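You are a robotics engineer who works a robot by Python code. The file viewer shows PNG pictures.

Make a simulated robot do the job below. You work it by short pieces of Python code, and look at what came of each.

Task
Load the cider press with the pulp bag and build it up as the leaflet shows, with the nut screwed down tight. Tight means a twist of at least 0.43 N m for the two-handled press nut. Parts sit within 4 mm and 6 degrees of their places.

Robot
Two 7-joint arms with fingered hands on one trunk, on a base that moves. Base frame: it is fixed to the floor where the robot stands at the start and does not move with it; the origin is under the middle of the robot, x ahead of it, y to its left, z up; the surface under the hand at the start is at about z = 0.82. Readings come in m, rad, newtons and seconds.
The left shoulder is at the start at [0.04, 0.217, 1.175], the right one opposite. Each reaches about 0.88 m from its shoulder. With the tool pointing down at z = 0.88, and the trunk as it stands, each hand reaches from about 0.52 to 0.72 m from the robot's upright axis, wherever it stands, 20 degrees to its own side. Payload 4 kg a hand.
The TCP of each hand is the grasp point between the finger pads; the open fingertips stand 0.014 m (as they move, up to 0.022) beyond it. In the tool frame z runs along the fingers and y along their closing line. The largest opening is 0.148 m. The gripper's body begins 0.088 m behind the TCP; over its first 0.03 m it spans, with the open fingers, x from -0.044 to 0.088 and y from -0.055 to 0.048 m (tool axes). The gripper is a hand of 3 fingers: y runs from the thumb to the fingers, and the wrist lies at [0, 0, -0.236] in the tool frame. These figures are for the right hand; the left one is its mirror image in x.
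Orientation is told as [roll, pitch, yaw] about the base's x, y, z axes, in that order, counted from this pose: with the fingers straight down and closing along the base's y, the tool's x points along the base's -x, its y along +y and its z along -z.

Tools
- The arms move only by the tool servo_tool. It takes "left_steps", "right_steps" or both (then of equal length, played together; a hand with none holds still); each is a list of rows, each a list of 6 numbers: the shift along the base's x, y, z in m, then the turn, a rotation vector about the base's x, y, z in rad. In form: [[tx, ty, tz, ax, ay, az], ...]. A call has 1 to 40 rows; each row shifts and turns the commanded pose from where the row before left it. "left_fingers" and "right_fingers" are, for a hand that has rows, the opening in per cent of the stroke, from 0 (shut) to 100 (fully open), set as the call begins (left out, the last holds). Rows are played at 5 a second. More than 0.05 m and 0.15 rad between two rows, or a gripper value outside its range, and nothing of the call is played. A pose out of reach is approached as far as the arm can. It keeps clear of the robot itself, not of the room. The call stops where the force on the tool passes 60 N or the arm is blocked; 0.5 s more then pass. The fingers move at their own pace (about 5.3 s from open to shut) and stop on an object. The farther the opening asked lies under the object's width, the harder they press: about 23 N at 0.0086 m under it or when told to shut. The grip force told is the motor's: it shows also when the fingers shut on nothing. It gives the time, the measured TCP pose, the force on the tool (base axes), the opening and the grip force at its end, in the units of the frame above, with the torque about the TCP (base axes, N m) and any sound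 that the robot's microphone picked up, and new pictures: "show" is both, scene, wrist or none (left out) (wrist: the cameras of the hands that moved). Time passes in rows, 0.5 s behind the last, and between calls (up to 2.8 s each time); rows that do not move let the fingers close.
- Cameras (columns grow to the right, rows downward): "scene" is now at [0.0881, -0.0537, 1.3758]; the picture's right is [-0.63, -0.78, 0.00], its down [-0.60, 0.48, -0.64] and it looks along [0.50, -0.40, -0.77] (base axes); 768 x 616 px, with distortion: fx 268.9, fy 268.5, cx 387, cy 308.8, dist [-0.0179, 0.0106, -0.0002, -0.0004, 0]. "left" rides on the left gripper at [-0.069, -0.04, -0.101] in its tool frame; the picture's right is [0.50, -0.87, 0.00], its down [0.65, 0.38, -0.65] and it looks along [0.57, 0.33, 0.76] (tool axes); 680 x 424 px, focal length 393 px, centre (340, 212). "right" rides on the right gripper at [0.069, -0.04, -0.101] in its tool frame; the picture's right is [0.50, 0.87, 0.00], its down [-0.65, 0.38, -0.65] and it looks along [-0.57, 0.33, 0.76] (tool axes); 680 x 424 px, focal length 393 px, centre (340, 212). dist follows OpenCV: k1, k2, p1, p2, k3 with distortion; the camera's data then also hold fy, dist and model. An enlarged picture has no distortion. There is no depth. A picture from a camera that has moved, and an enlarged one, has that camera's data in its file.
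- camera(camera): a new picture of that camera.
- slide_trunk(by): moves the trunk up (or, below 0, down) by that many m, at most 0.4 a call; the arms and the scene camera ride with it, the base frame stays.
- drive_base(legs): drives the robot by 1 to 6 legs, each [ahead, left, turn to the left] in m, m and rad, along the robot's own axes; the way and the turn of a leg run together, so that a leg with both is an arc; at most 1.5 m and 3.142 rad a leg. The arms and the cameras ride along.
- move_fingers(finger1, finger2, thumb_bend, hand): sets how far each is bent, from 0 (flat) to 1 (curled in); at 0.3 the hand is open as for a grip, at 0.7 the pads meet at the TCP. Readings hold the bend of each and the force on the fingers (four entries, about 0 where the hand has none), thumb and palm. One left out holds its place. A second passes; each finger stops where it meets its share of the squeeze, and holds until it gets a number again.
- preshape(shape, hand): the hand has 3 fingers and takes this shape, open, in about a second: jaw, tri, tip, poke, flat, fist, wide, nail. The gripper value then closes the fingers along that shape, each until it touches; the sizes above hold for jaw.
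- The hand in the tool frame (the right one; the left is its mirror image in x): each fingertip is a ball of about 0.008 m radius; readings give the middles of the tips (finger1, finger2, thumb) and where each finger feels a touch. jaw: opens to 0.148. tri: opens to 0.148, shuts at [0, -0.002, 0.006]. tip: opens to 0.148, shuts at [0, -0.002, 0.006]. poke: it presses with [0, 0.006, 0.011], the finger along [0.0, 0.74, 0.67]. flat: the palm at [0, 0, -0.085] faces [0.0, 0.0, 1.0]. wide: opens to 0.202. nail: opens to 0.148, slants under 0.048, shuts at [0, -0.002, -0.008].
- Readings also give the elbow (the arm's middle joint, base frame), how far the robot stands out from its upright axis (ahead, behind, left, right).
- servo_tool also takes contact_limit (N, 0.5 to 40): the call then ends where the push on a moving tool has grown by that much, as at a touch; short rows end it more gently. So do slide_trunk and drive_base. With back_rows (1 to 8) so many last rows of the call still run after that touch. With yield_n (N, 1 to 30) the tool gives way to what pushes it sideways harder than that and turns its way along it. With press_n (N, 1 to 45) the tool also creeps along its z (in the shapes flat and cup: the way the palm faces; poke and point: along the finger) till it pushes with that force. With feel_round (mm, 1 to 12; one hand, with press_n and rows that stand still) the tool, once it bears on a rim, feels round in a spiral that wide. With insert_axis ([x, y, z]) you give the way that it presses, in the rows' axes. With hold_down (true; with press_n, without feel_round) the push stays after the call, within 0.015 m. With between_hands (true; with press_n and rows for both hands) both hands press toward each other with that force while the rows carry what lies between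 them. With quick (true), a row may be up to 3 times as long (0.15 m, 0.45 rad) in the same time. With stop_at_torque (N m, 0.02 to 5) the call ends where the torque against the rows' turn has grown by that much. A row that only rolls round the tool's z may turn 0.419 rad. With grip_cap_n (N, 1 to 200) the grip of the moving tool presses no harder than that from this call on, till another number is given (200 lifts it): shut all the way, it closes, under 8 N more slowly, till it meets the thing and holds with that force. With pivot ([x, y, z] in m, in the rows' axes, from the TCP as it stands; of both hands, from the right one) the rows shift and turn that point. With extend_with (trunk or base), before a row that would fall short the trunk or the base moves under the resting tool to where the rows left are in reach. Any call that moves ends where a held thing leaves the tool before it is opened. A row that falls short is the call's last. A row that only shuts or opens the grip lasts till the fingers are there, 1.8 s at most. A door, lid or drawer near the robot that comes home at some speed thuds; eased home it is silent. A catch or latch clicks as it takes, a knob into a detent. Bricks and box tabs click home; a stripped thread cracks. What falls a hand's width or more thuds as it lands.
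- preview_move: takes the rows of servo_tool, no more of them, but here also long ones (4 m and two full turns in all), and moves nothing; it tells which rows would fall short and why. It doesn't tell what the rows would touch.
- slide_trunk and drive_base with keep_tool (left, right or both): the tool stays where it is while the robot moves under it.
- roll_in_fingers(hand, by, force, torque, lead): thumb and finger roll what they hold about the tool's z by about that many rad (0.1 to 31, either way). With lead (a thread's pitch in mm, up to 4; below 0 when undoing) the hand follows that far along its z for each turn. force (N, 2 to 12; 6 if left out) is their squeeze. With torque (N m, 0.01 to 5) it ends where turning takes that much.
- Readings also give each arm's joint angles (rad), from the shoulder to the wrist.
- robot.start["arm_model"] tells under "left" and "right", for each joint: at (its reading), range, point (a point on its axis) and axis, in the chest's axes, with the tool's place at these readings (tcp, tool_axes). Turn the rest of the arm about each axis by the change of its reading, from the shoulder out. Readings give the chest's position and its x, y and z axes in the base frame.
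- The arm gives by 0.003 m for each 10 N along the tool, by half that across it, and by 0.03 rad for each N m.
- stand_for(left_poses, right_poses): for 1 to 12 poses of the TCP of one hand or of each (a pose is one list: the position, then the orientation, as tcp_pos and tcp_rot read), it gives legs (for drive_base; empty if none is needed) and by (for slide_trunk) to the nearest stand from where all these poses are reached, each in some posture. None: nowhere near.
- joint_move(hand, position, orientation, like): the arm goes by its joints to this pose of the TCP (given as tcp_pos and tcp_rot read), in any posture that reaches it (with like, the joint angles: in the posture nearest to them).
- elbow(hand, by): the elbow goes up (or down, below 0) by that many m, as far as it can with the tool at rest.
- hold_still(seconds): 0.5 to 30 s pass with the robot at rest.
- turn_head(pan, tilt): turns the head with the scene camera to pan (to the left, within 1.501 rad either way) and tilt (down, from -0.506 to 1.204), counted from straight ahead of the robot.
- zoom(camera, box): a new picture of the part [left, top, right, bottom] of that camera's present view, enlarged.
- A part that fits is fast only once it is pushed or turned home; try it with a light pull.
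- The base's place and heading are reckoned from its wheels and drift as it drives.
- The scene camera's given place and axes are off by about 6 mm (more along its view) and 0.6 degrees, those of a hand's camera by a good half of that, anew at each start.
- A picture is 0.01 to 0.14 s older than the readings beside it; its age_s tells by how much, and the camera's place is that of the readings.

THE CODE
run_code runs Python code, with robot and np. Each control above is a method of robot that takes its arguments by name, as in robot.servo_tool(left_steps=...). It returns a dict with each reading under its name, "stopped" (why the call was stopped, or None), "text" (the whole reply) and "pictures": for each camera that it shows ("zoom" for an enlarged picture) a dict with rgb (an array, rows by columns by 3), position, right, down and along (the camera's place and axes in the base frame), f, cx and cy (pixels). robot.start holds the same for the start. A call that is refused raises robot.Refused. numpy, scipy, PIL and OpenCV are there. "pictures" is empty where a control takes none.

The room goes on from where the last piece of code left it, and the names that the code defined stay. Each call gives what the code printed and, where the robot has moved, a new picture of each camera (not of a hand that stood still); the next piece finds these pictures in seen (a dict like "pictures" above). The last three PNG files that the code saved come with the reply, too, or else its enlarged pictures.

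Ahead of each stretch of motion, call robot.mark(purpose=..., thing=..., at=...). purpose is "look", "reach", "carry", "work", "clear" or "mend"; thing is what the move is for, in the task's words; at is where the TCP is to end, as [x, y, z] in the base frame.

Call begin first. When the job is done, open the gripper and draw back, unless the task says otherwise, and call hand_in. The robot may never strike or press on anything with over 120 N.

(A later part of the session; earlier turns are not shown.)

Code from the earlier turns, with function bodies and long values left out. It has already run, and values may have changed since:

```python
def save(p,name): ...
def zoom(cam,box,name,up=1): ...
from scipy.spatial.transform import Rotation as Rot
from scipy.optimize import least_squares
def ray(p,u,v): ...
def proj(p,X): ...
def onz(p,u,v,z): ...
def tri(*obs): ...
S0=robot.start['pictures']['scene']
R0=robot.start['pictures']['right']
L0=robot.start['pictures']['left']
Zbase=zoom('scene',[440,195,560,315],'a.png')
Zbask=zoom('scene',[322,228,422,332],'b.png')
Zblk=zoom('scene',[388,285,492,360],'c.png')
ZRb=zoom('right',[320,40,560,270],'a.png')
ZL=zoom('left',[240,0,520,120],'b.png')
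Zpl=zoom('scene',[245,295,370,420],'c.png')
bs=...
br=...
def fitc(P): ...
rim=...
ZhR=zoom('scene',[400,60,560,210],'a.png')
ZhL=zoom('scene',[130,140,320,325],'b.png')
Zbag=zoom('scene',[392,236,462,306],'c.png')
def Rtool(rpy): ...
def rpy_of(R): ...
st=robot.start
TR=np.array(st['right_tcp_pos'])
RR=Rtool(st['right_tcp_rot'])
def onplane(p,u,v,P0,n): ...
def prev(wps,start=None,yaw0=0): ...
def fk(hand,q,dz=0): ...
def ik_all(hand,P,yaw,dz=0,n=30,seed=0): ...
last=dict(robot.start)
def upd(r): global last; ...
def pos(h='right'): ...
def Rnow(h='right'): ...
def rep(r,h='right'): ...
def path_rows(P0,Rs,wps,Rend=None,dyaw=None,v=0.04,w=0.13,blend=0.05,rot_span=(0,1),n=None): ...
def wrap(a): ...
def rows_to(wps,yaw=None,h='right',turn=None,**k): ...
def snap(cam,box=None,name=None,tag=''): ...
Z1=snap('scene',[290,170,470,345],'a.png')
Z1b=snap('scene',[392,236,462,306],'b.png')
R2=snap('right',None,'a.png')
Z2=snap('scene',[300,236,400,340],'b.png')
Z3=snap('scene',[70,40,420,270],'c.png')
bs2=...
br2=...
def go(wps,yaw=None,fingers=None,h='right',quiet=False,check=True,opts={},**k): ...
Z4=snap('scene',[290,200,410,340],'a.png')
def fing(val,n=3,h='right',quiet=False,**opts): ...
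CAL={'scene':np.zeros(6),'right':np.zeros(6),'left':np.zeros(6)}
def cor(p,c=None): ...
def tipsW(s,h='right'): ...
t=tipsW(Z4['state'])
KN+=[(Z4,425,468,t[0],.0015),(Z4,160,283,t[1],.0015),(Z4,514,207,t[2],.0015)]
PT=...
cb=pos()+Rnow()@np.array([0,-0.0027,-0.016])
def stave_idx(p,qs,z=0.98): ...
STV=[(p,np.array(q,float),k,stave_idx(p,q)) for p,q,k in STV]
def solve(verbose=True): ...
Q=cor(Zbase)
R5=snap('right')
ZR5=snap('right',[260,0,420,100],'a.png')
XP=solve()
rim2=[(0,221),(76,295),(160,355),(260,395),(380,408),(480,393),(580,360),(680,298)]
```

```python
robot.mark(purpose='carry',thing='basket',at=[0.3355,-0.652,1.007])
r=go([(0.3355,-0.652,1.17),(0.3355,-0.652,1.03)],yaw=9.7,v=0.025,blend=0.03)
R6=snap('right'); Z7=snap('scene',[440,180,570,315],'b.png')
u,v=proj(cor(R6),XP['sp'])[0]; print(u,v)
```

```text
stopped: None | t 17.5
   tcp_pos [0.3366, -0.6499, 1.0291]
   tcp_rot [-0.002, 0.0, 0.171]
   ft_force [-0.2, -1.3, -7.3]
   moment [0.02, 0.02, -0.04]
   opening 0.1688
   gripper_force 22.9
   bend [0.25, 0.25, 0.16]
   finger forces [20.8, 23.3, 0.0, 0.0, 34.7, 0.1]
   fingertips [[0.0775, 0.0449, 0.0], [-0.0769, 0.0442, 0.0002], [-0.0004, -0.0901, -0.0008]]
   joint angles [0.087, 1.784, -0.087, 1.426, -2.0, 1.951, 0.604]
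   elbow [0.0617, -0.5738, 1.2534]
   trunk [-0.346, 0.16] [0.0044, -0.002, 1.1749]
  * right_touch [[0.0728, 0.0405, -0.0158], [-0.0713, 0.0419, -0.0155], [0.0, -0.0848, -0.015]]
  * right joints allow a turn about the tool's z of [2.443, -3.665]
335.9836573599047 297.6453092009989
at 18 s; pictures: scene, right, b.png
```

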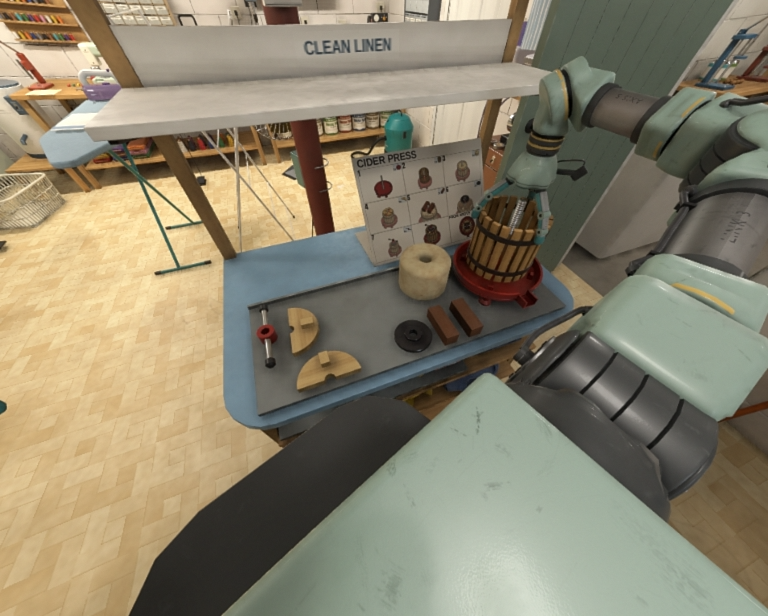

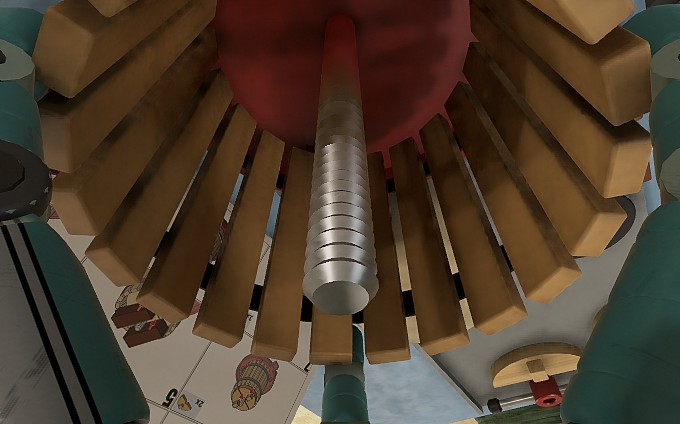

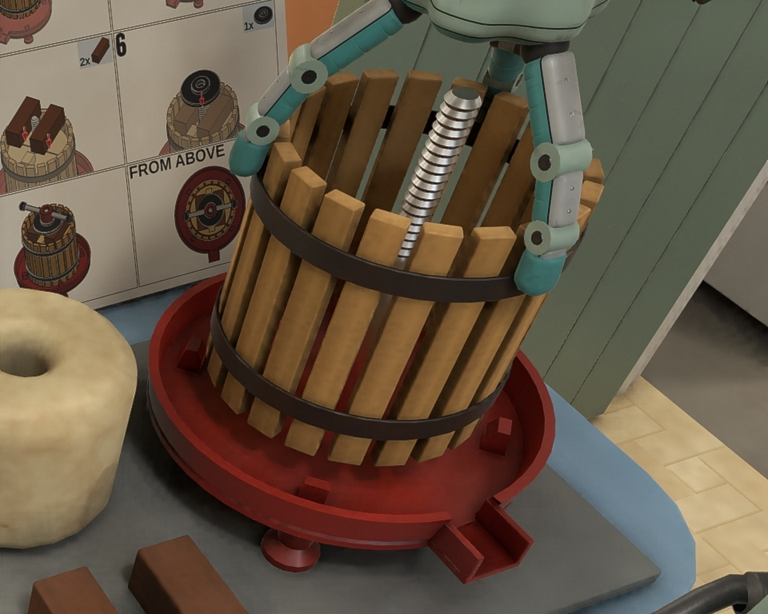

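```python
PT['sp']+=[(R6,341,297.5),(Z7,466,93)]
t=tipsW(Z7['state']); KN+=[(Z7,536,277,t[0],.0015),(Z7,246,160,t[1],.0015)]
XP=solve(); print(XP['sp'])
Q=cor(R6)
ti=[(331,357),(386,354),(443,342),(495,318),(548,280),(595,223),(626,154),(621,70),(275,352),(219,337),(165,305),(113,261),(74,199),(54,128)]
zt=pos()[2]+0.016
print('top inner',fitc([onz(Q,*q,zt) for q in ti]))
ZR6=snap('right',[200,0,490,180],'a.png')
```

```text
kn [-0.2 -1. ] kn [-0.1 -1.1] kn [-1.  -0.8] kn [0.2 0.1] kn [-0.9 -0. ] kn [0.6 0.2] kn [ 1.8 -0.7] kn [-0.5 -0.6] kn [-0.   0.4] kn [1.9 0.5] kn [-0.6  0.1] kn [-0.1  0.1] kn [1.2 0.3] 
cost 20.10180300696279 {'scene': array([ 0.0033, -0.0025, -0.0038,  0.0024,  0.0061,  0.0016]), 'right': array([-0.001 ,  0.0012, -0.0002,  0.0002, -0.0027,  0.0029]), 'left': array([ 0.0005,  0.0001, -0.002 ,  0.0002,  0.0006,  0.0001])} [ 0.0766  0.2909  0.484  -0.3258  0.4895 -0.2683  0.9811]
sd [0.0022 0.0017 0.0016 0.003  0.0036 0.0018 0.0012 0.0008 0.0012 0.0021 0.0029 0.0029 0.0018 0.0024 0.0024 0.0039 0.0036 0.0039]
[ 0.3345 -0.6534  1.0758]
top inner (array([ 0.3384, -0.6497]), np.float64(0.0761), 0.00089)
at 18 s; pictures: a.png
```

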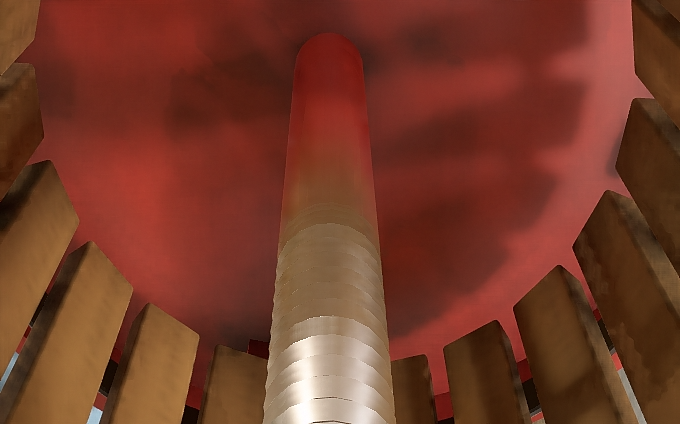

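```python
Q=cor(ZR6)
bi=[(37,97),(65,189),(111,264),(174,318),(470,333),(537,286),(591,218),(625,134),(634,37)]
zb=pos()[2]+0.016-0.150
for dz in [-.003,0,.003]: print('bottom inner',zb+dz,fitc([onz(Q,*q,zb+dz) for q in bi]))
for z in [0.868,0.873,0.878]: print('foot',onz(Q,329.5,66,z), onz(cor(Zbase),359,374,z))
print('basket centre by touch',pos()+Rnow()@np.r_[fitc(np.array(last['right_touch']))[0],-0.0155])
for z in [0.89]:
    print('rim',z,fitc([onz(cor(Zbase),*q,z) for q in rim]),fitc([onz(cor(ZR5),*q,z) for q in rim2]))
print('basket bottom outer on mat',[ (z,fitc([onz(cor(Zbask),*q,z) for q in [(378,579),(437,570),(488,546),(524,513),(318,574),(270,556),(232,529),(548,476)]])) for z in (0.828,0.831)])
```

```text
bottom inner 0.8920999999999999 (array([ 0.338, -0.648]), np.float64(0.0742), 0.00022)
bottom inner 0.8950999999999999 (array([ 0.3373, -0.6487]), np.float64(0.0732), 0.00022)
bottom inner 0.8980999999999999 (array([ 0.3365, -0.6494]), np.float64(0.0723), 0.00022)
foot [ 0.3345 -0.6527  0.868 ] [ 0.337 -0.662  0.868]
foot [ 0.3335 -0.6536  0.873 ] [ 0.3346 -0.6561  0.873 ]
foot [ 0.3324 -0.6545  0.878 ] [ 0.3321 -0.6502  0.878 ]
basket centre by touch [ 0.3365 -0.6511  1.0446]
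rim 0.89 (array([ 0.3355, -0.6563]), np.float64(0.1202), 0.00058) (array([ 0.3366, -0.6548]), np.float64(0.1207), 0.00044)
basket bottom outer on mat [(0.828, (array([ 0.4873, -0.3281]), np.float64(0.0823), 0.00029)), (0.831, (array([ 0.4851, -0.3266]), np.float64(0.0819), 0.00029))]
at 18 s; pictures: none, as the robot has not moved
```

```python
def rel(rows,h='right',quiet=False,fingers=None,**opts):
    rows=[[float(x) for x in list(q)+[0]*(6-len(q))] for q in rows]
    if fingers is not None: opts[h+'_fingers']=float(fingers)
    r=upd(robot.servo_tool(**{h+'_steps':rows},**opts))
    if not quiet or r['stopped']: rep(r,h)
    return r
r=rel([(-0.0014,-0.002,-0.002)]*2+[(0,0,-0.003)]*4+[(0,0,-0.0015)]*7,contact_limit=7)
R7=snap('right'); Z8=snap('scene',[440,180,570,315],'b.png'); ZR7=snap('right',[200,0,490,180],'a.png')
```

```text
stopped: None | t 20.5
   tcp_pos [0.3348, -0.6534, 1.0031]
   tcp_rot [-0.004, 0.0, 0.173]
   ft_force [0.1, 0.7, -3.7]
   moment [-0.04, -0.07, 0.02]
   opening 0.1695
   gripper_force 23.7
   bend [0.25, 0.25, 0.16]
   finger forces [19.8, 23.3, 0.0, 0.1, 34.2, 0.0]
   fingertips [[0.0775, 0.0449, 0.0], [-0.0769, 0.0442, 0.0002], [-0.0004, -0.0901, -0.0008]]
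   joint angles [0.154, 1.744, -0.175, 1.433, -2.018, 1.909, 0.618]
   elbow [0.0607, -0.5765, 1.2389]
   trunk [-0.346, 0.16] [0.0041, -0.0014, 1.1749]
  * right_touch [[0.0714, 0.0399, -0.0139], [-0.0712, 0.0411, -0.0156], [-0.0006, -0.0844, -0.0153]]
  * right joints allow a turn about the tool's z of [2.793, -3.665]
at 20 s; pictures: scene, right, b.png, a.png
```

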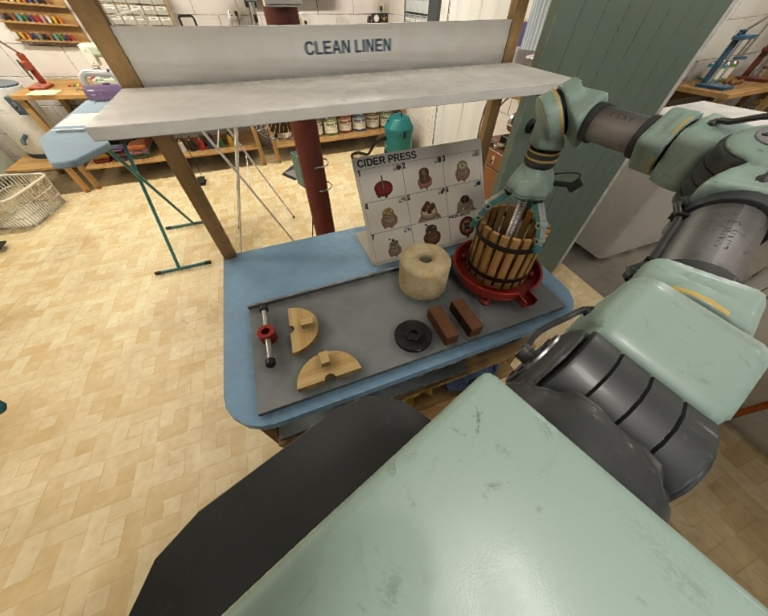

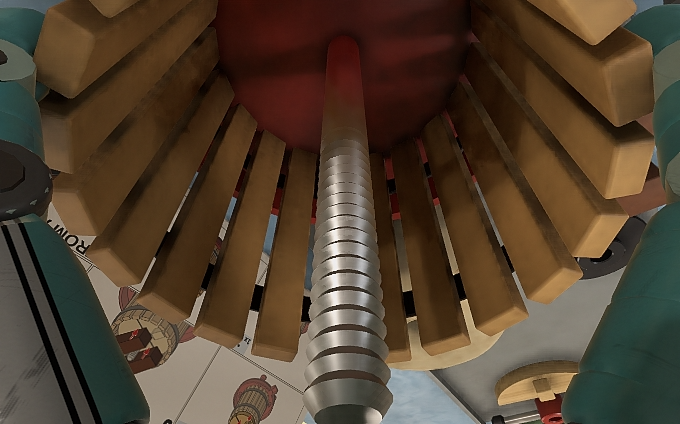

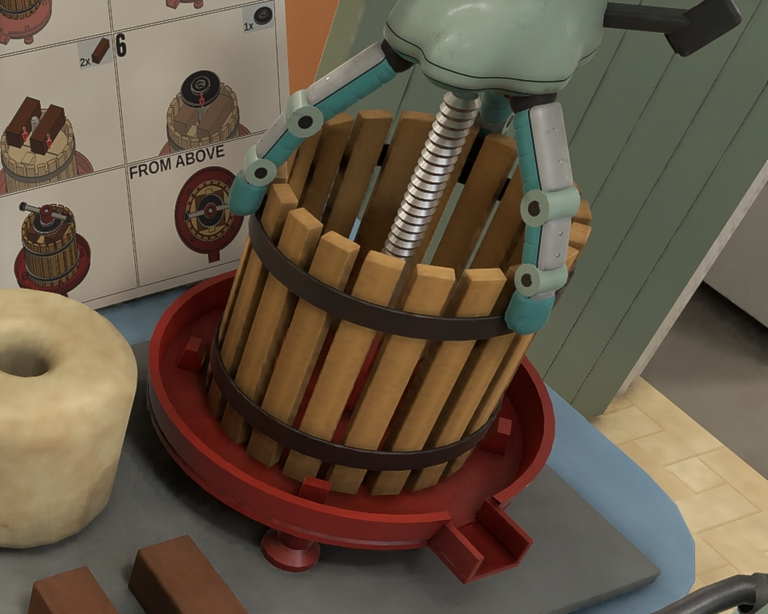

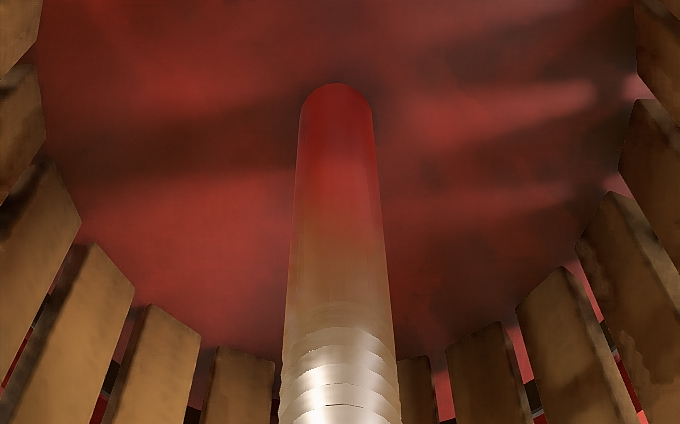

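```python
Q=cor(ZR7)
bi2=[(u+1.5,v+1) for u,v in bi]
print(fitc([onz(Q,*q,0.870) for q in bi2]), onz(Q,336,119,0.870))
Qb=cor(Z1b)
print('bag bottom',fitc([onz(Qb,*q,0.834) for q in [(146,432),(163,474),(215,522),(290,556),(370,565),(430,558),(490,528),(538,482)]]))
for z in [0.915,0.925,0.935]:
    print(z,fitc([onz(Qb,*q,z) for q in [(152,200),(170,150),(215,103),(280,72),(370,60),(460,76),(530,114),(583,170),(598,215)]]),onz(Qb,375,195,z),onz(cor(R0),311,56,z))
for z in [0.915,0.925,0.935]:
    print(z,fitc([onz(cor(R0),*q,z) for q in [(232,45),(243,87),(275,117),(315,127),(355,114),(381,85),(388,45),(378,3),(242,5)]]))
```

```text
(array([ 0.3352, -0.6538]), np.float64(0.0733), 0.00021) [ 0.3351 -0.6539  0.87  ]
bag bottom (array([ 0.4464, -0.4824]), np.float64(0.0663), 0.00043)
0.915 (array([ 0.4547, -0.4918]), np.float64(0.0669), 0.00108) [ 0.4554 -0.4919  0.915 ] [ 0.4452 -0.4767  0.915 ]
0.925 (array([ 0.4467, -0.4824]), np.float64(0.0655), 0.00106) [ 0.4474 -0.4825  0.925 ] [ 0.4418 -0.4778  0.925 ]
0.935 (array([ 0.4388, -0.473 ]), np.float64(0.0641), 0.00104) [ 0.4395 -0.473   0.935 ] [ 0.4384 -0.4789  0.935 ]
0.915 (array([ 0.4457, -0.4766]), np.float64(0.0684), 0.00094)
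0.925 (array([ 0.4423, -0.4777]), np.float64(0.0665), 0.00091)
0.935 (array([ 0.4389, -0.4788]), np.float64(0.0645), 0.00089)
at 20 s; pictures: none, as the robot has not moved
```

```python
robot.mark(purpose='clear',thing='basket',at=[0.335,-0.653,1.08])
r=rel([(0,0,-0.0007),(0,0,0),(0,0,0)],fingers=96)
assert max(r['right_finger forces'])<1
robot.mark(purpose='reach',thing='pulp bag',at=[0.4425,-0.478,0.92])
r=go([(0.335,-0.653,1.085),(0.4425,-0.478,1.085),(0.4425,-0.478,0.99)],yaw=28,v=0.028,blend=0.04,rot_span=(0.2,0.8))
R8=snap('right'); Z9=snap('scene',[390,170,570,315],'b.png')
```

```text
stopped: None | t 22.0
   tcp_pos [0.3331, -0.654, 1.0032]
   tcp_rot [-0.002, 0.002, 0.171]
   ft_force [0.0, -0.5, -0.3]
   moment [-0.01, 0.01, -0.02]
   opening 0.1945
   gripper_force 0.0
   bend [0.1, 0.09, 0.02]
   finger forces [0.0, 0.0, 0.1, 0.0, 0.0, 0.1]
   fingertips [[0.0914, 0.0514, -0.0086], [-0.0916, 0.0522, -0.0087], [0.0004, -0.1052, -0.0108]]
   joint angles [0.155, 1.74, -0.182, 1.433, -2.018, 1.906, 0.62]
   elbow [0.0609, -0.5781, 1.2364]
   trunk [-0.346, 0.16] [0.0018, -0.0013, 1.1746]
  * left_mean force [-0.27, 0.06, 0.27]
  * right_mean force [0.24, 0.32, -0.07]
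  * right joints allow a turn about the tool's z of [2.443, -3.665]
stopped: None | t 26.3
   tcp_pos [0.4429, -0.479, 0.99]
   tcp_rot [0.004, -0.007, 0.491]
   ft_force [0.0, -0.4, 0.4]
   moment [0.01, -0.01, -0.03]
   opening 0.1945
   gripper_force 0.1
   bend [0.1, 0.09, 0.02]
   finger forces [0.0, 0.0, 0.0, 0.0, 0.0, 0.0]
   fingertips [[0.0914, 0.0514, -0.0086], [-0.0916, 0.0522, -0.0087], [0.0004, -0.1052, -0.0108]]
   joint angles [-0.702, 2.021, 0.513, 1.677, -1.7, 1.546, 0.949]
   elbow [0.1711, -0.5369, 1.2923]
   trunk [-0.346, 0.16] [0.0041, -0.0015, 1.1749]
  * right joints allow a turn about the tool's z of [2.094, -3.84]
at 26 s; pictures: scene, right, b.png
```

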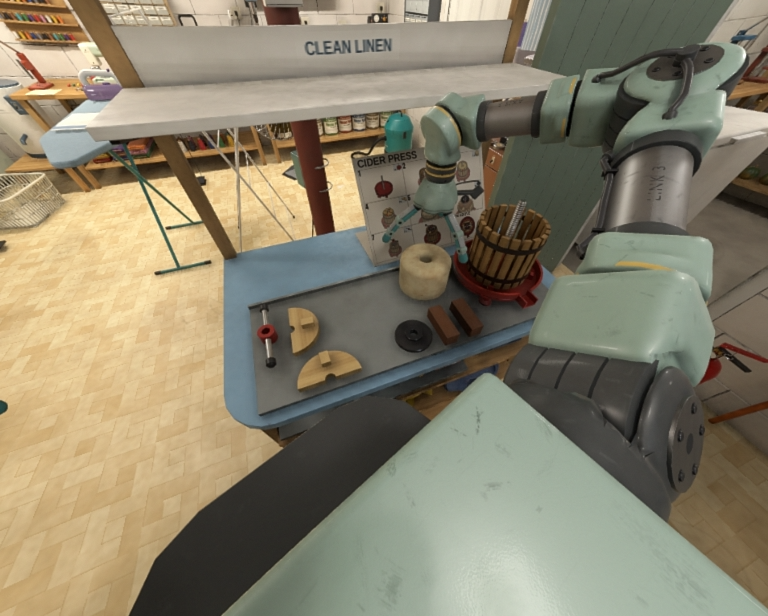

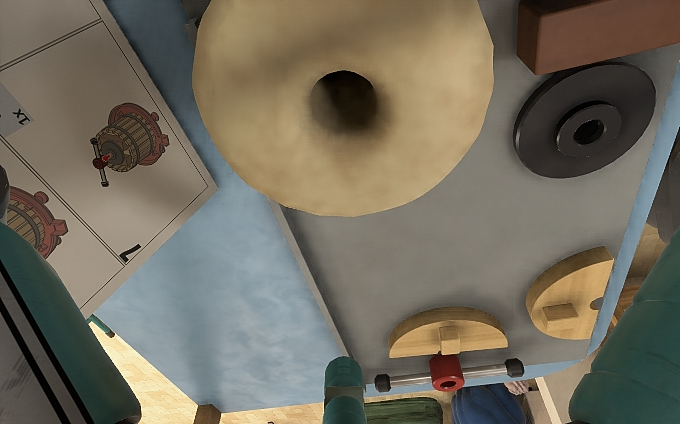

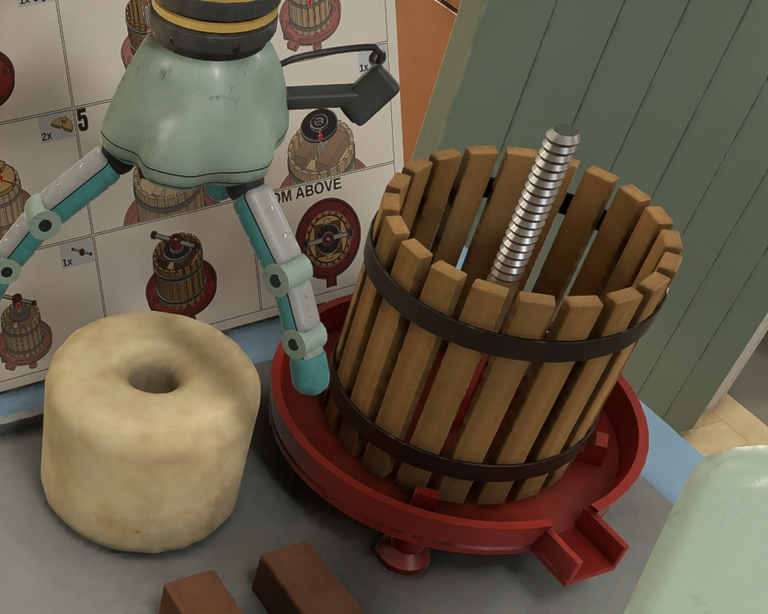

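```python
e=RR@np.array([0.866,-0.5,0]); n=np.cross(e,RR[:,2])
if (S0['position']-TR)@n<0: n=-n
for name,q in [('out',(660,155)),('low',(590,218)),('top',(632,110)),('in',(565,182))]:
    for off in (0,0.015):
        X=onplane(cor(ZhR),*q,TR+n*off,n)-TR; print(name,off,round(X@e,4),round(X@RR[:,2],4))
Q=cor(R8)
ol=[(197,30),(193,85),(208,135),(245,184),(290,208),(340,216),(400,206),(445,180),(478,132),(493,85),(489,30)]
for z in [0.915,0.92,0.925,0.93]: print(z,fitc([onz(Q,*q,z) for q in ol]),onz(Q,344,103,z),np.linalg.norm(onz(Q,310,100,z)-onz(Q,377,100,z)))
ZR8w=snap('right',[490,45,680,190],'a.png'); ZR8p=snap('right',[360,230,640,405],'b.png')
ZSw=snap('scene',[388,314,438,358],'c.png')
```

```text
out 0 0.1033 -0.1183
out 0.015 0.102 -0.1211
low 0 0.0881 -0.0988
low 0.015 0.0873 -0.1022
top 0 0.0895 -0.1294
top 0.015 0.0886 -0.1319
in 0 0.0758 -0.1083
in 0.015 0.0753 -0.1114
0.915 (array([ 0.4474, -0.4712]), np.float64(0.071), 0.00061) [ 0.4456 -0.4728  0.915 ] 0.03200880129924068
0.92 (array([ 0.4461, -0.4733]), np.float64(0.069), 0.00059) [ 0.4443 -0.4749  0.92  ] 0.031102692166841025
0.925 (array([ 0.4448, -0.4754]), np.float64(0.067), 0.00057) [ 0.4431 -0.4769  0.925 ] 0.03019658303444134
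0.93 (array([ 0.4435, -0.4775]), np.float64(0.0649), 0.00055) [ 0.4419 -0.479   0.93  ] 0.02929047390204164
at 26 s; pictures: a.png, b.png, c.png
```

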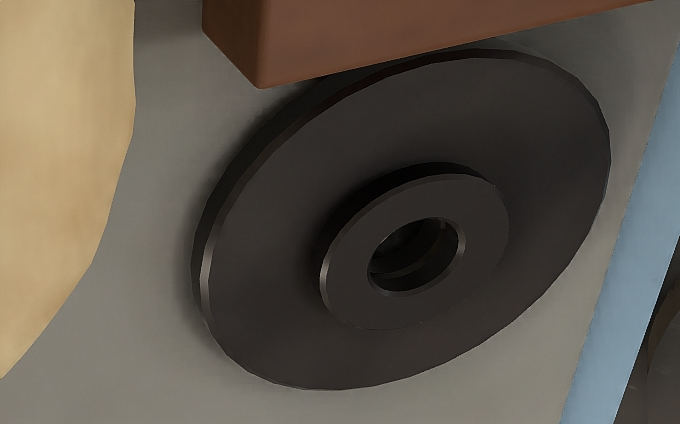

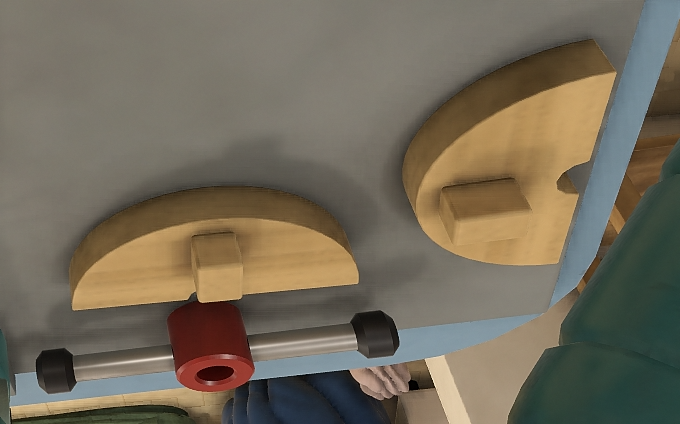

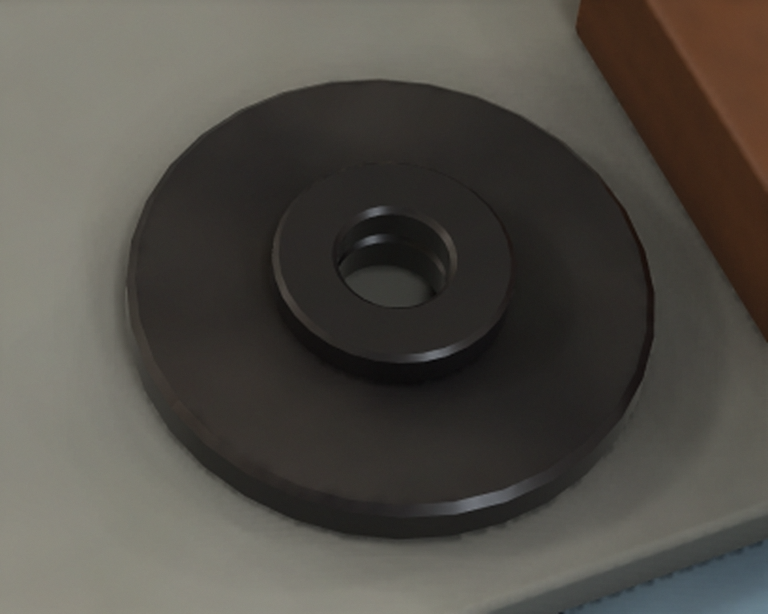

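```python
p=snap('right',[430,360,590,424],'a.png'); print(ray(cor(R8),515,387))
p=snap('left',None,'b.png')
```

```text
(array([ 0.4018, -0.5457,  1.0916]), array([ 0.13  ,  0.912 , -0.3891]))
at 26 s; pictures: a.png, b.png
```

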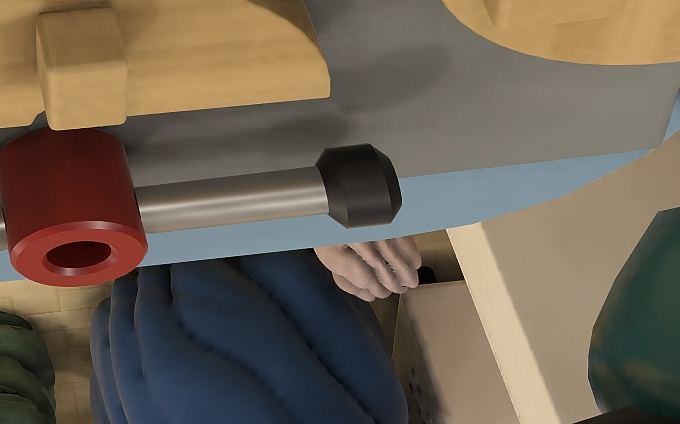

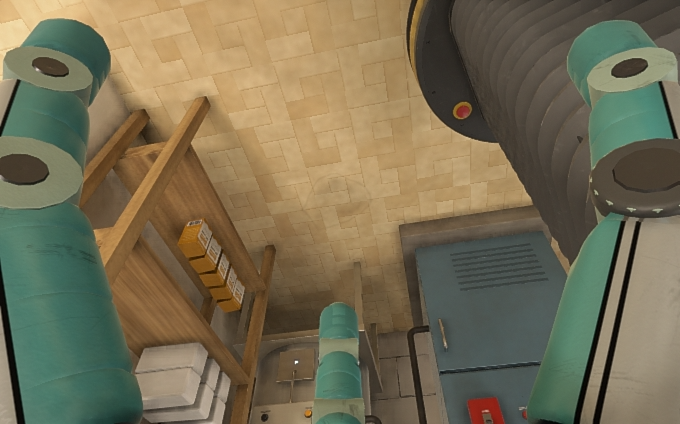

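```python
robot.mark(purpose='reach',thing='pulp bag',at=[0.443,-0.478,0.919])
r=upd(robot.preshape(shape='jaw',hand='right'))
r=go([(0.443,-0.478,0.919)],yaw=28,v=0.015)
R9=snap('right',None,'a.png'); Z10=snap('scene',[380,200,490,310],'b.png')
```

```text
stopped: None | t 29.2
   tcp_pos [0.444, -0.4773, 0.9181]
   tcp_rot [-0.001, 0.001, 0.491]
   ft_force [0.7, -0.3, -0.7]
   moment [0.02, -0.01, -0.03]
   opening 0.1477
   gripper_force 0.1
   bend [0.3, 0.3, 0.3]
   finger forces [0.1, 0.0, 0.1, 0.0, 0.1, 0.1]
   fingertips [[0.0714, 0.0408, 0.0061], [-0.0714, 0.0409, 0.0059], [0.0004, -0.0821, 0.0062]]
   joint angles [-0.88, 2.018, 0.52, 1.689, -1.702, 1.351, 1.058]
   elbow [0.1866, -0.5383, 1.2668]
   trunk [-0.346, 0.16] [0.0042, -0.0014, 1.1749]
  * right joints allow a turn about the tool's z of [1.92, -4.014]
at 29 s; pictures: scene, right, a.png, b.png
```

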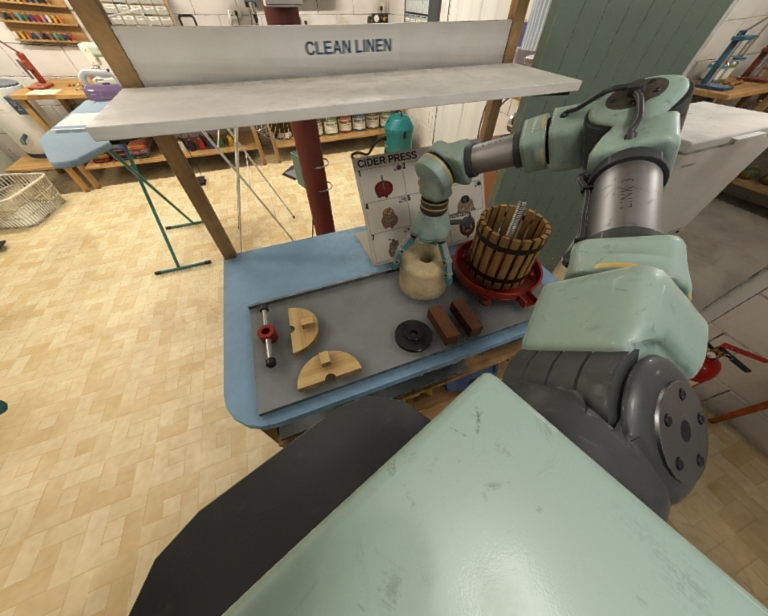

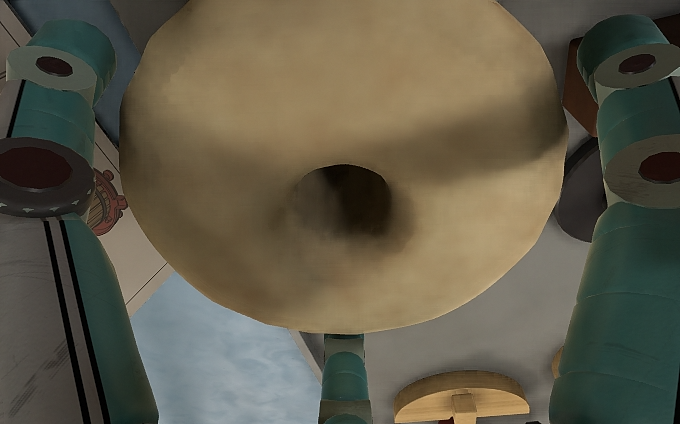

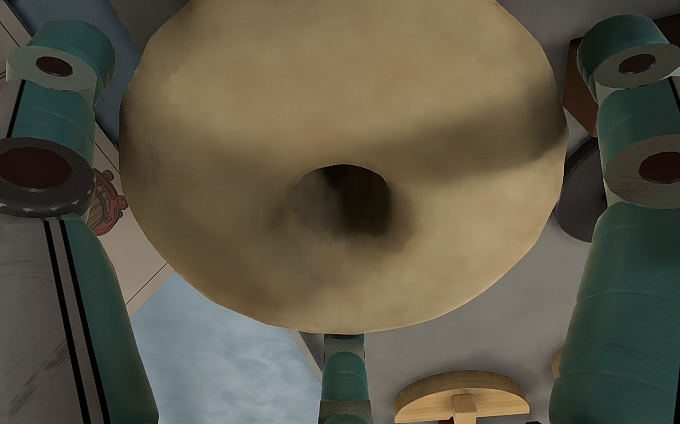

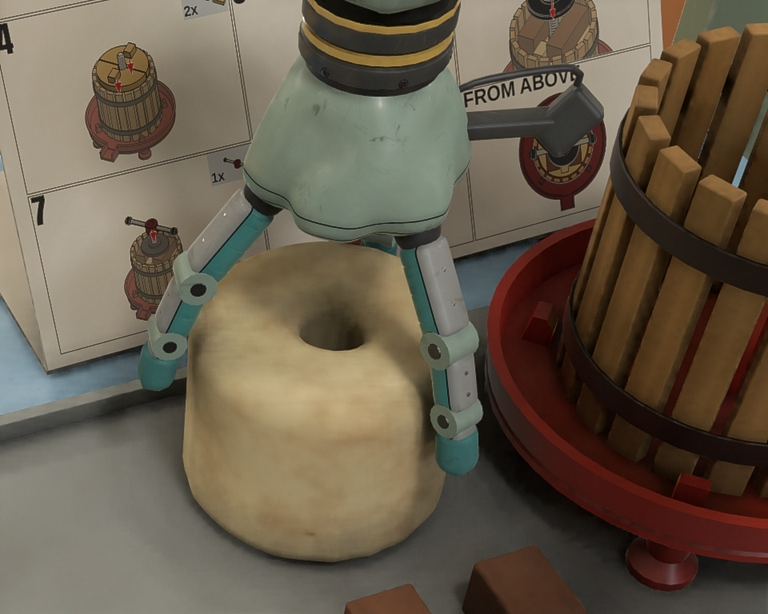

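```python
r=fing(70,n=3,grip_cap_n=16)
R10=snap('right'); Z11=snap('scene',[380,200,490,310],'b.png')
```

```text
stopped: None | t 30.5
   tcp_pos [0.4437, -0.4773, 0.9178]
   tcp_rot [-0.001, 0.001, 0.487]
   ft_force [-2.5, 0.6, -0.4]
   moment [-0.04, -0.01, -0.07]
   opening 0.126
   gripper_force 15.7
   bend [0.37, 0.37, 0.35]
   finger forces [14.0, 13.6, 0.0, 0.0, 12.1, 0.0]
   fingertips [[0.0603, 0.0343, 0.0057], [-0.0601, 0.0348, 0.0061], [0.0005, -0.0714, 0.0064]]
   joint angles [-0.881, 2.018, 0.52, 1.689, -1.702, 1.349, 1.061]
   elbow [0.1895, -0.5383, 1.2649]
   trunk [-0.346, 0.16] [0.0025, -0.0013, 1.1741]
  * left_mean force [0.09, -0.02, -0.04]
  * right_mean force [-0.88, 0.4, 0.04]
  * right_touch [[0.0554, 0.0324, 0.006], [-0.0562, 0.0318, 0.0063], [0.0001, -0.066, -0.0003]]
  * right joints allow a turn about the tool's z of [1.92, -4.014]
at 31 s; pictures: scene, right, b.png
```

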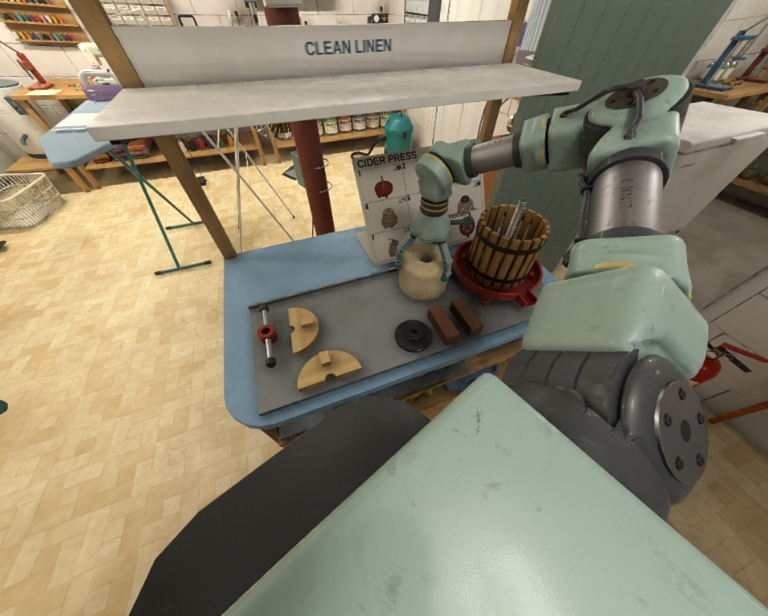

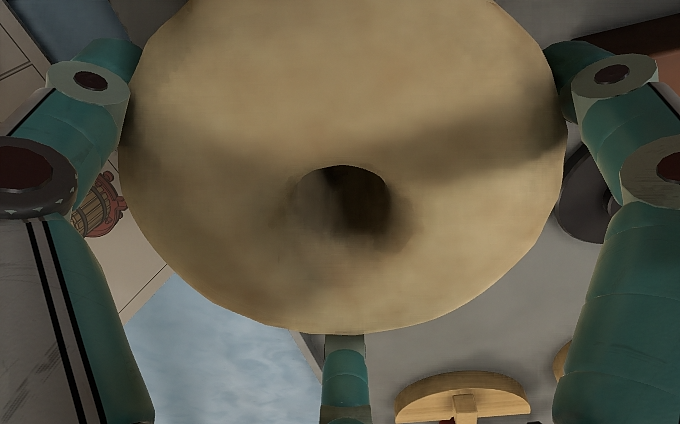

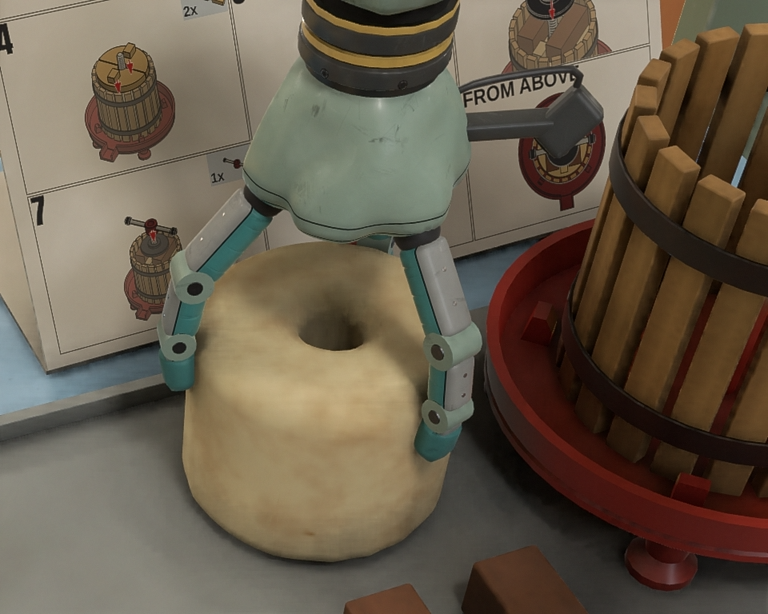

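```python
SP=np.array([0.335,-0.6537])
robot.mark(purpose='carry',thing='pulp bag',at=[0.335,-0.6537,1.035])
r=go([(0.44,-0.474,1.02),(0.41,-0.49,1.187),(0.3345,-0.653,1.187)],yaw=28,v=0.026,blend=0.06)
R11=snap('right'); Z12=snap('scene',[460,110,600,270],'b.png')
```

```text
stopped: None | t 35.9
   tcp_pos [0.3338, -0.6527, 1.187]
   tcp_rot [0.002, 0.004, 0.49]
   ft_force [-0.7, 0.1, -13.3]
   moment [0.05, -0.02, 0.02]
   opening 0.1257
   gripper_force 16.2
   bend [0.37, 0.37, 0.35]
   finger forces [14.6, 15.3, 0.0, 0.0, 13.6, 0.0]
   fingertips [[0.0589, 0.0339, 0.0057], [-0.0601, 0.0348, 0.0061], [0.0002, -0.0723, 0.0066]]
   joint angles [-0.08, 2.114, 0.04, 1.122, -1.826, 2.185, -0.056]
   elbow [0.0841, -0.5281, 1.361]
   trunk [-0.346, 0.16] [0.0035, -0.003, 1.1747]
  * right_touch [[0.0545, 0.0317, 0.0064], [-0.0567, 0.0326, 0.008], [0.0004, -0.0659, 0.0002]]
  * right joints allow a turn about the tool's z of [3.142, -2.967]
at 36 s; pictures: scene, right, b.png
```

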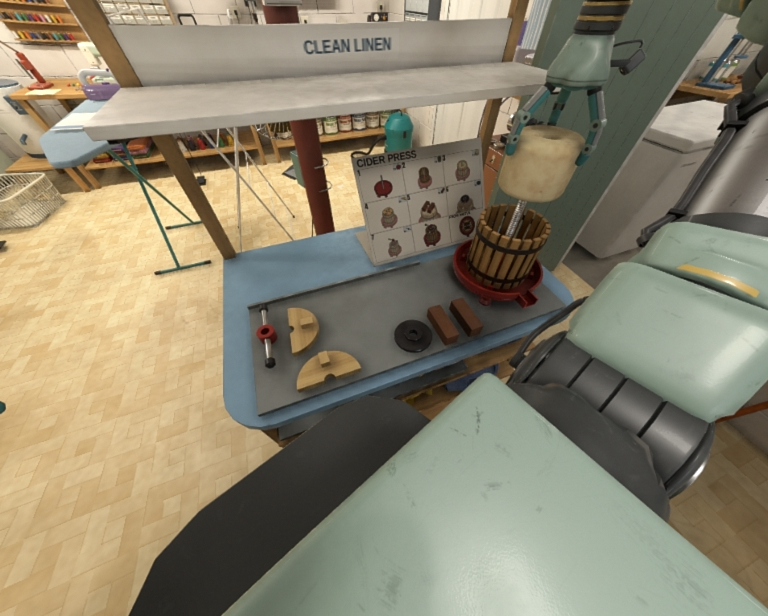

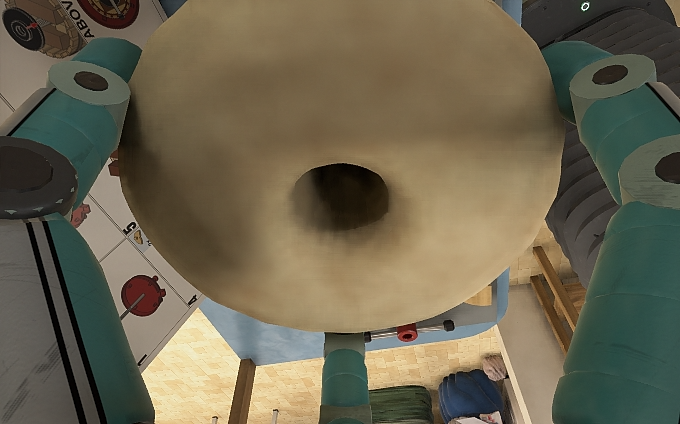

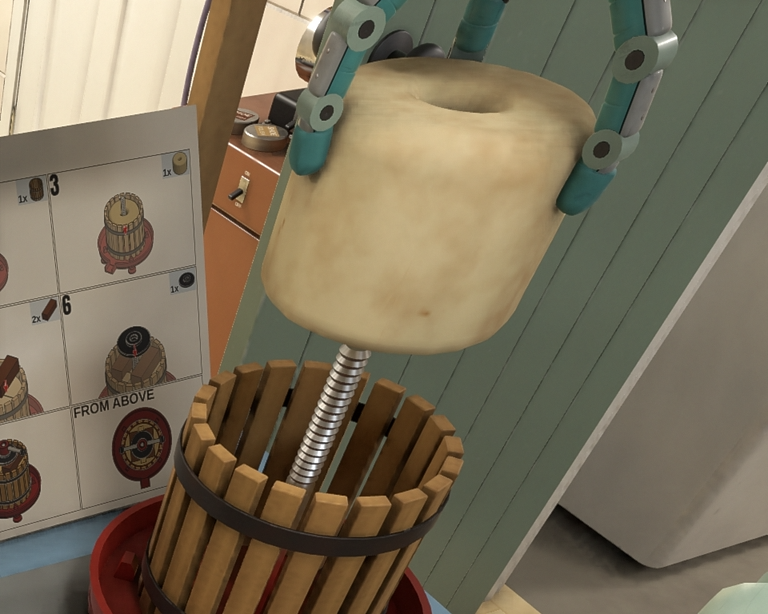

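```python
r=rel([(0,-0.001,-0.01)]+[(0,0,-0.02)]*7+[(0,0,-0.002)]*6,contact_limit=4)
R12=snap('right'); Z13=snap('scene',[450,160,580,300],'b.png')
```

```text
stopped: stopped in row 12 (right hand): the force on the tool changed by as much as was asked; the commanded pose now lies on the row's line, as far along as the tool got | t 43.1
   tcp_pos [0.3337, -0.6525, 1.0365]
   tcp_rot [0.005, 0.002, 0.491]
   ft_force [0.2, -0.6, -11.0]
   moment [0.04, -0.01, -0.03]
   opening 0.1268
   gripper_force 15.7
   bend [0.37, 0.36, 0.35]
   finger forces [15.0, 15.1, 0.0, 0.0, 13.3, 0.0]
   fingertips [[0.0587, 0.0344, 0.0071], [-0.0614, 0.0353, 0.007], [0.0002, -0.0723, 0.0066]]
   joint angles [0.089, 1.819, -0.115, 1.408, -1.951, 1.937, 0.265]
   elbow [0.0624, -0.57, 1.2629]
   trunk [-0.346, 0.16] [0.0034, -0.0031, 1.1746]
  * right_touch [[0.055, 0.032, 0.0075], [-0.0568, 0.0325, 0.0078], [0.0006, -0.0664, 0.0001]]
  * right joints allow a turn about the tool's z of [2.793, -3.316]
  * stopped in row 12 (right hand) the force on the tool changed by as much as was asked; the commanded pose now lies on the row's line, as far along as the tool got
at 43 s; pictures: scene, right, b.png
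```

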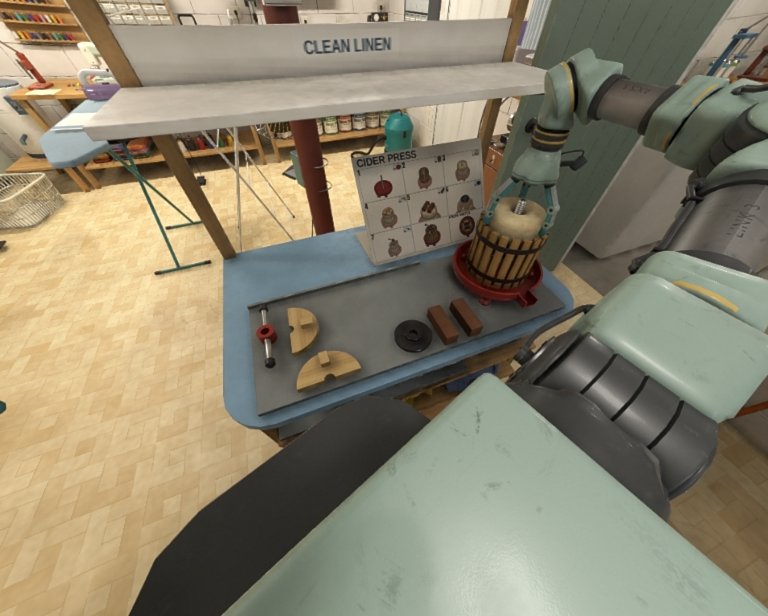

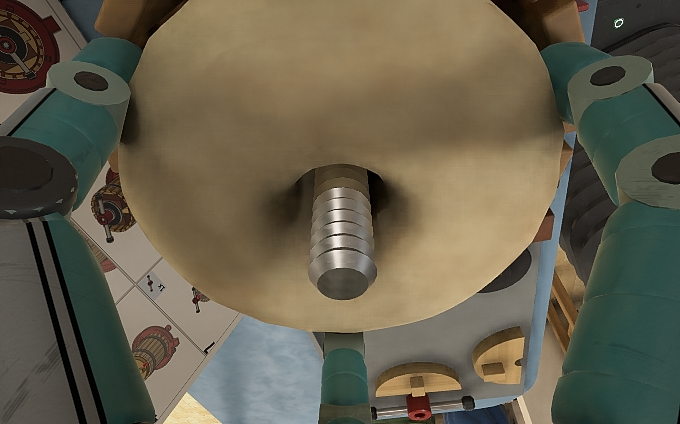

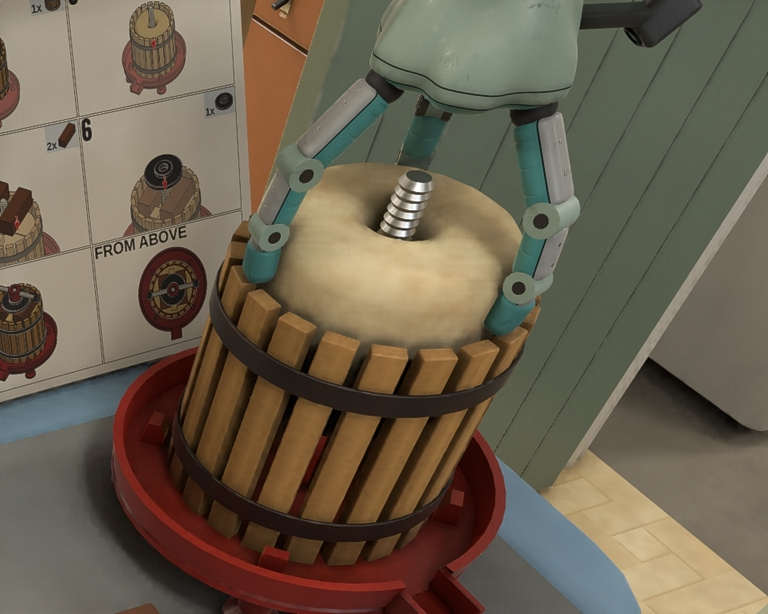

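```python
robot.mark(purpose='clear',thing='pulp bag',at=[0.334,-0.6525,1.037])
r=rel([(0,0,0.0007),(0,0,0),(0,0,0)],fingers=87.5)
print(r['text'][:300])
R13=snap('right'); Z14=snap('scene',[450,160,580,300],'b.png')
```

```text
stopped: None | t 45.0
   tcp_pos [0.3339, -0.6523, 1.0367]
   tcp_rot [0.002, 0.003, 0.491]
   ft_force [-0.9, 0.1, 0.4]
   moment [0.0, -0.01, 0.0]
   opening 0.1285
   gripper_force 0.1
   bend [0.35, 0.35, 0.35]
   finger forces [0.1, 0.0, 0.0, 0.0, 0.0, 0.0]
   fingertips [[0.0633, 0.0366, 0.0057], [-0.064, 0.0361, 0.0063], [0.0003, -0.0724, 0.0056]]
   joint angles [0.08, 1.819, -0.11, 1.405, -1.951, 1.932, 0.265]
   elbow [0.0634, -0.5748, 1.2653]
   trunk [-0.346, 0.16] [0.0026, -0.001, 1.1732]
  * left_mean force [-0.04, -0.17, 0.01]
  * right_mean force [0.07, -0.04, -0.27]
  * right joints allow a turn about the tool's z of [2.967, -3.316]
t: 45.0
left_tcp_pos: [0.4203, 0.2796, 1.1022]
left_tcp_rot: [0.002, 0.002, 0.002]
left_ft_force: [-0.5, 0.7, -0.3]
left_mean force: [-0.04, -0.17, 0.01]
left_moment: [0.03, 0.02, -0.02]
left_opening: 0.1478
left_gripper_force: 0.1
left_shape: jaw
left_bend: [0.3, 0.3, 0.3]
left_finger forces: [0.0,
at 45 s; pictures: scene, b.png
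```

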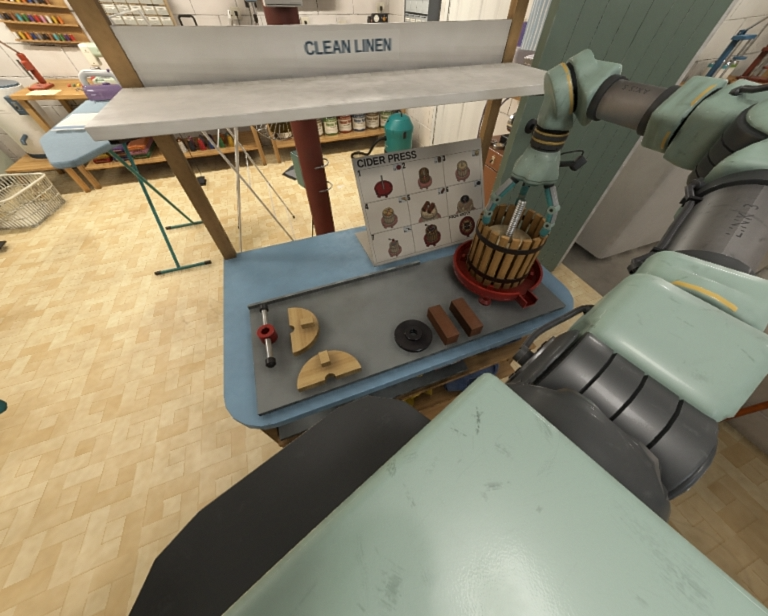

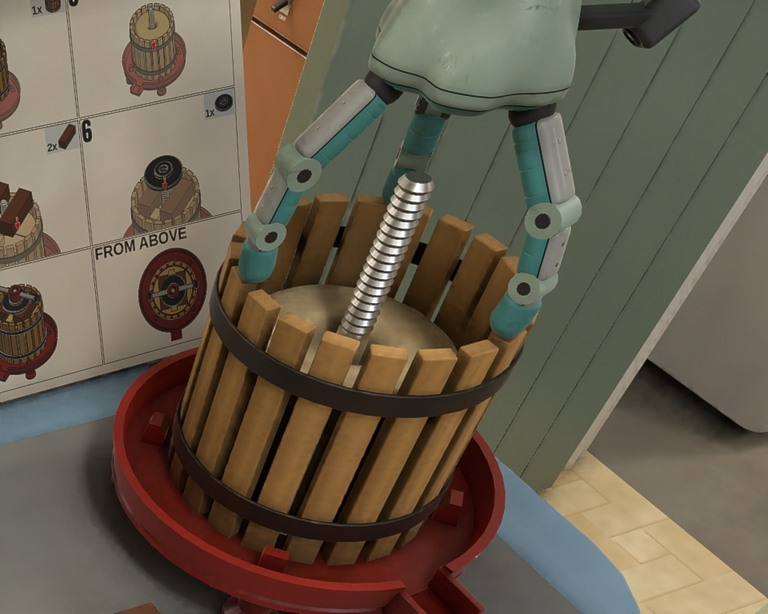

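```python
save(R13,'a.png')
Zl=snap('scene',[440,200,495,245])
Zl2=snap('scene',[350,135,495,270],'b.png')
ZA=snap('scene',[292,342,366,398],'c.png')
```

```text
at 45 s; pictures: a.png, b.png, c.png
```

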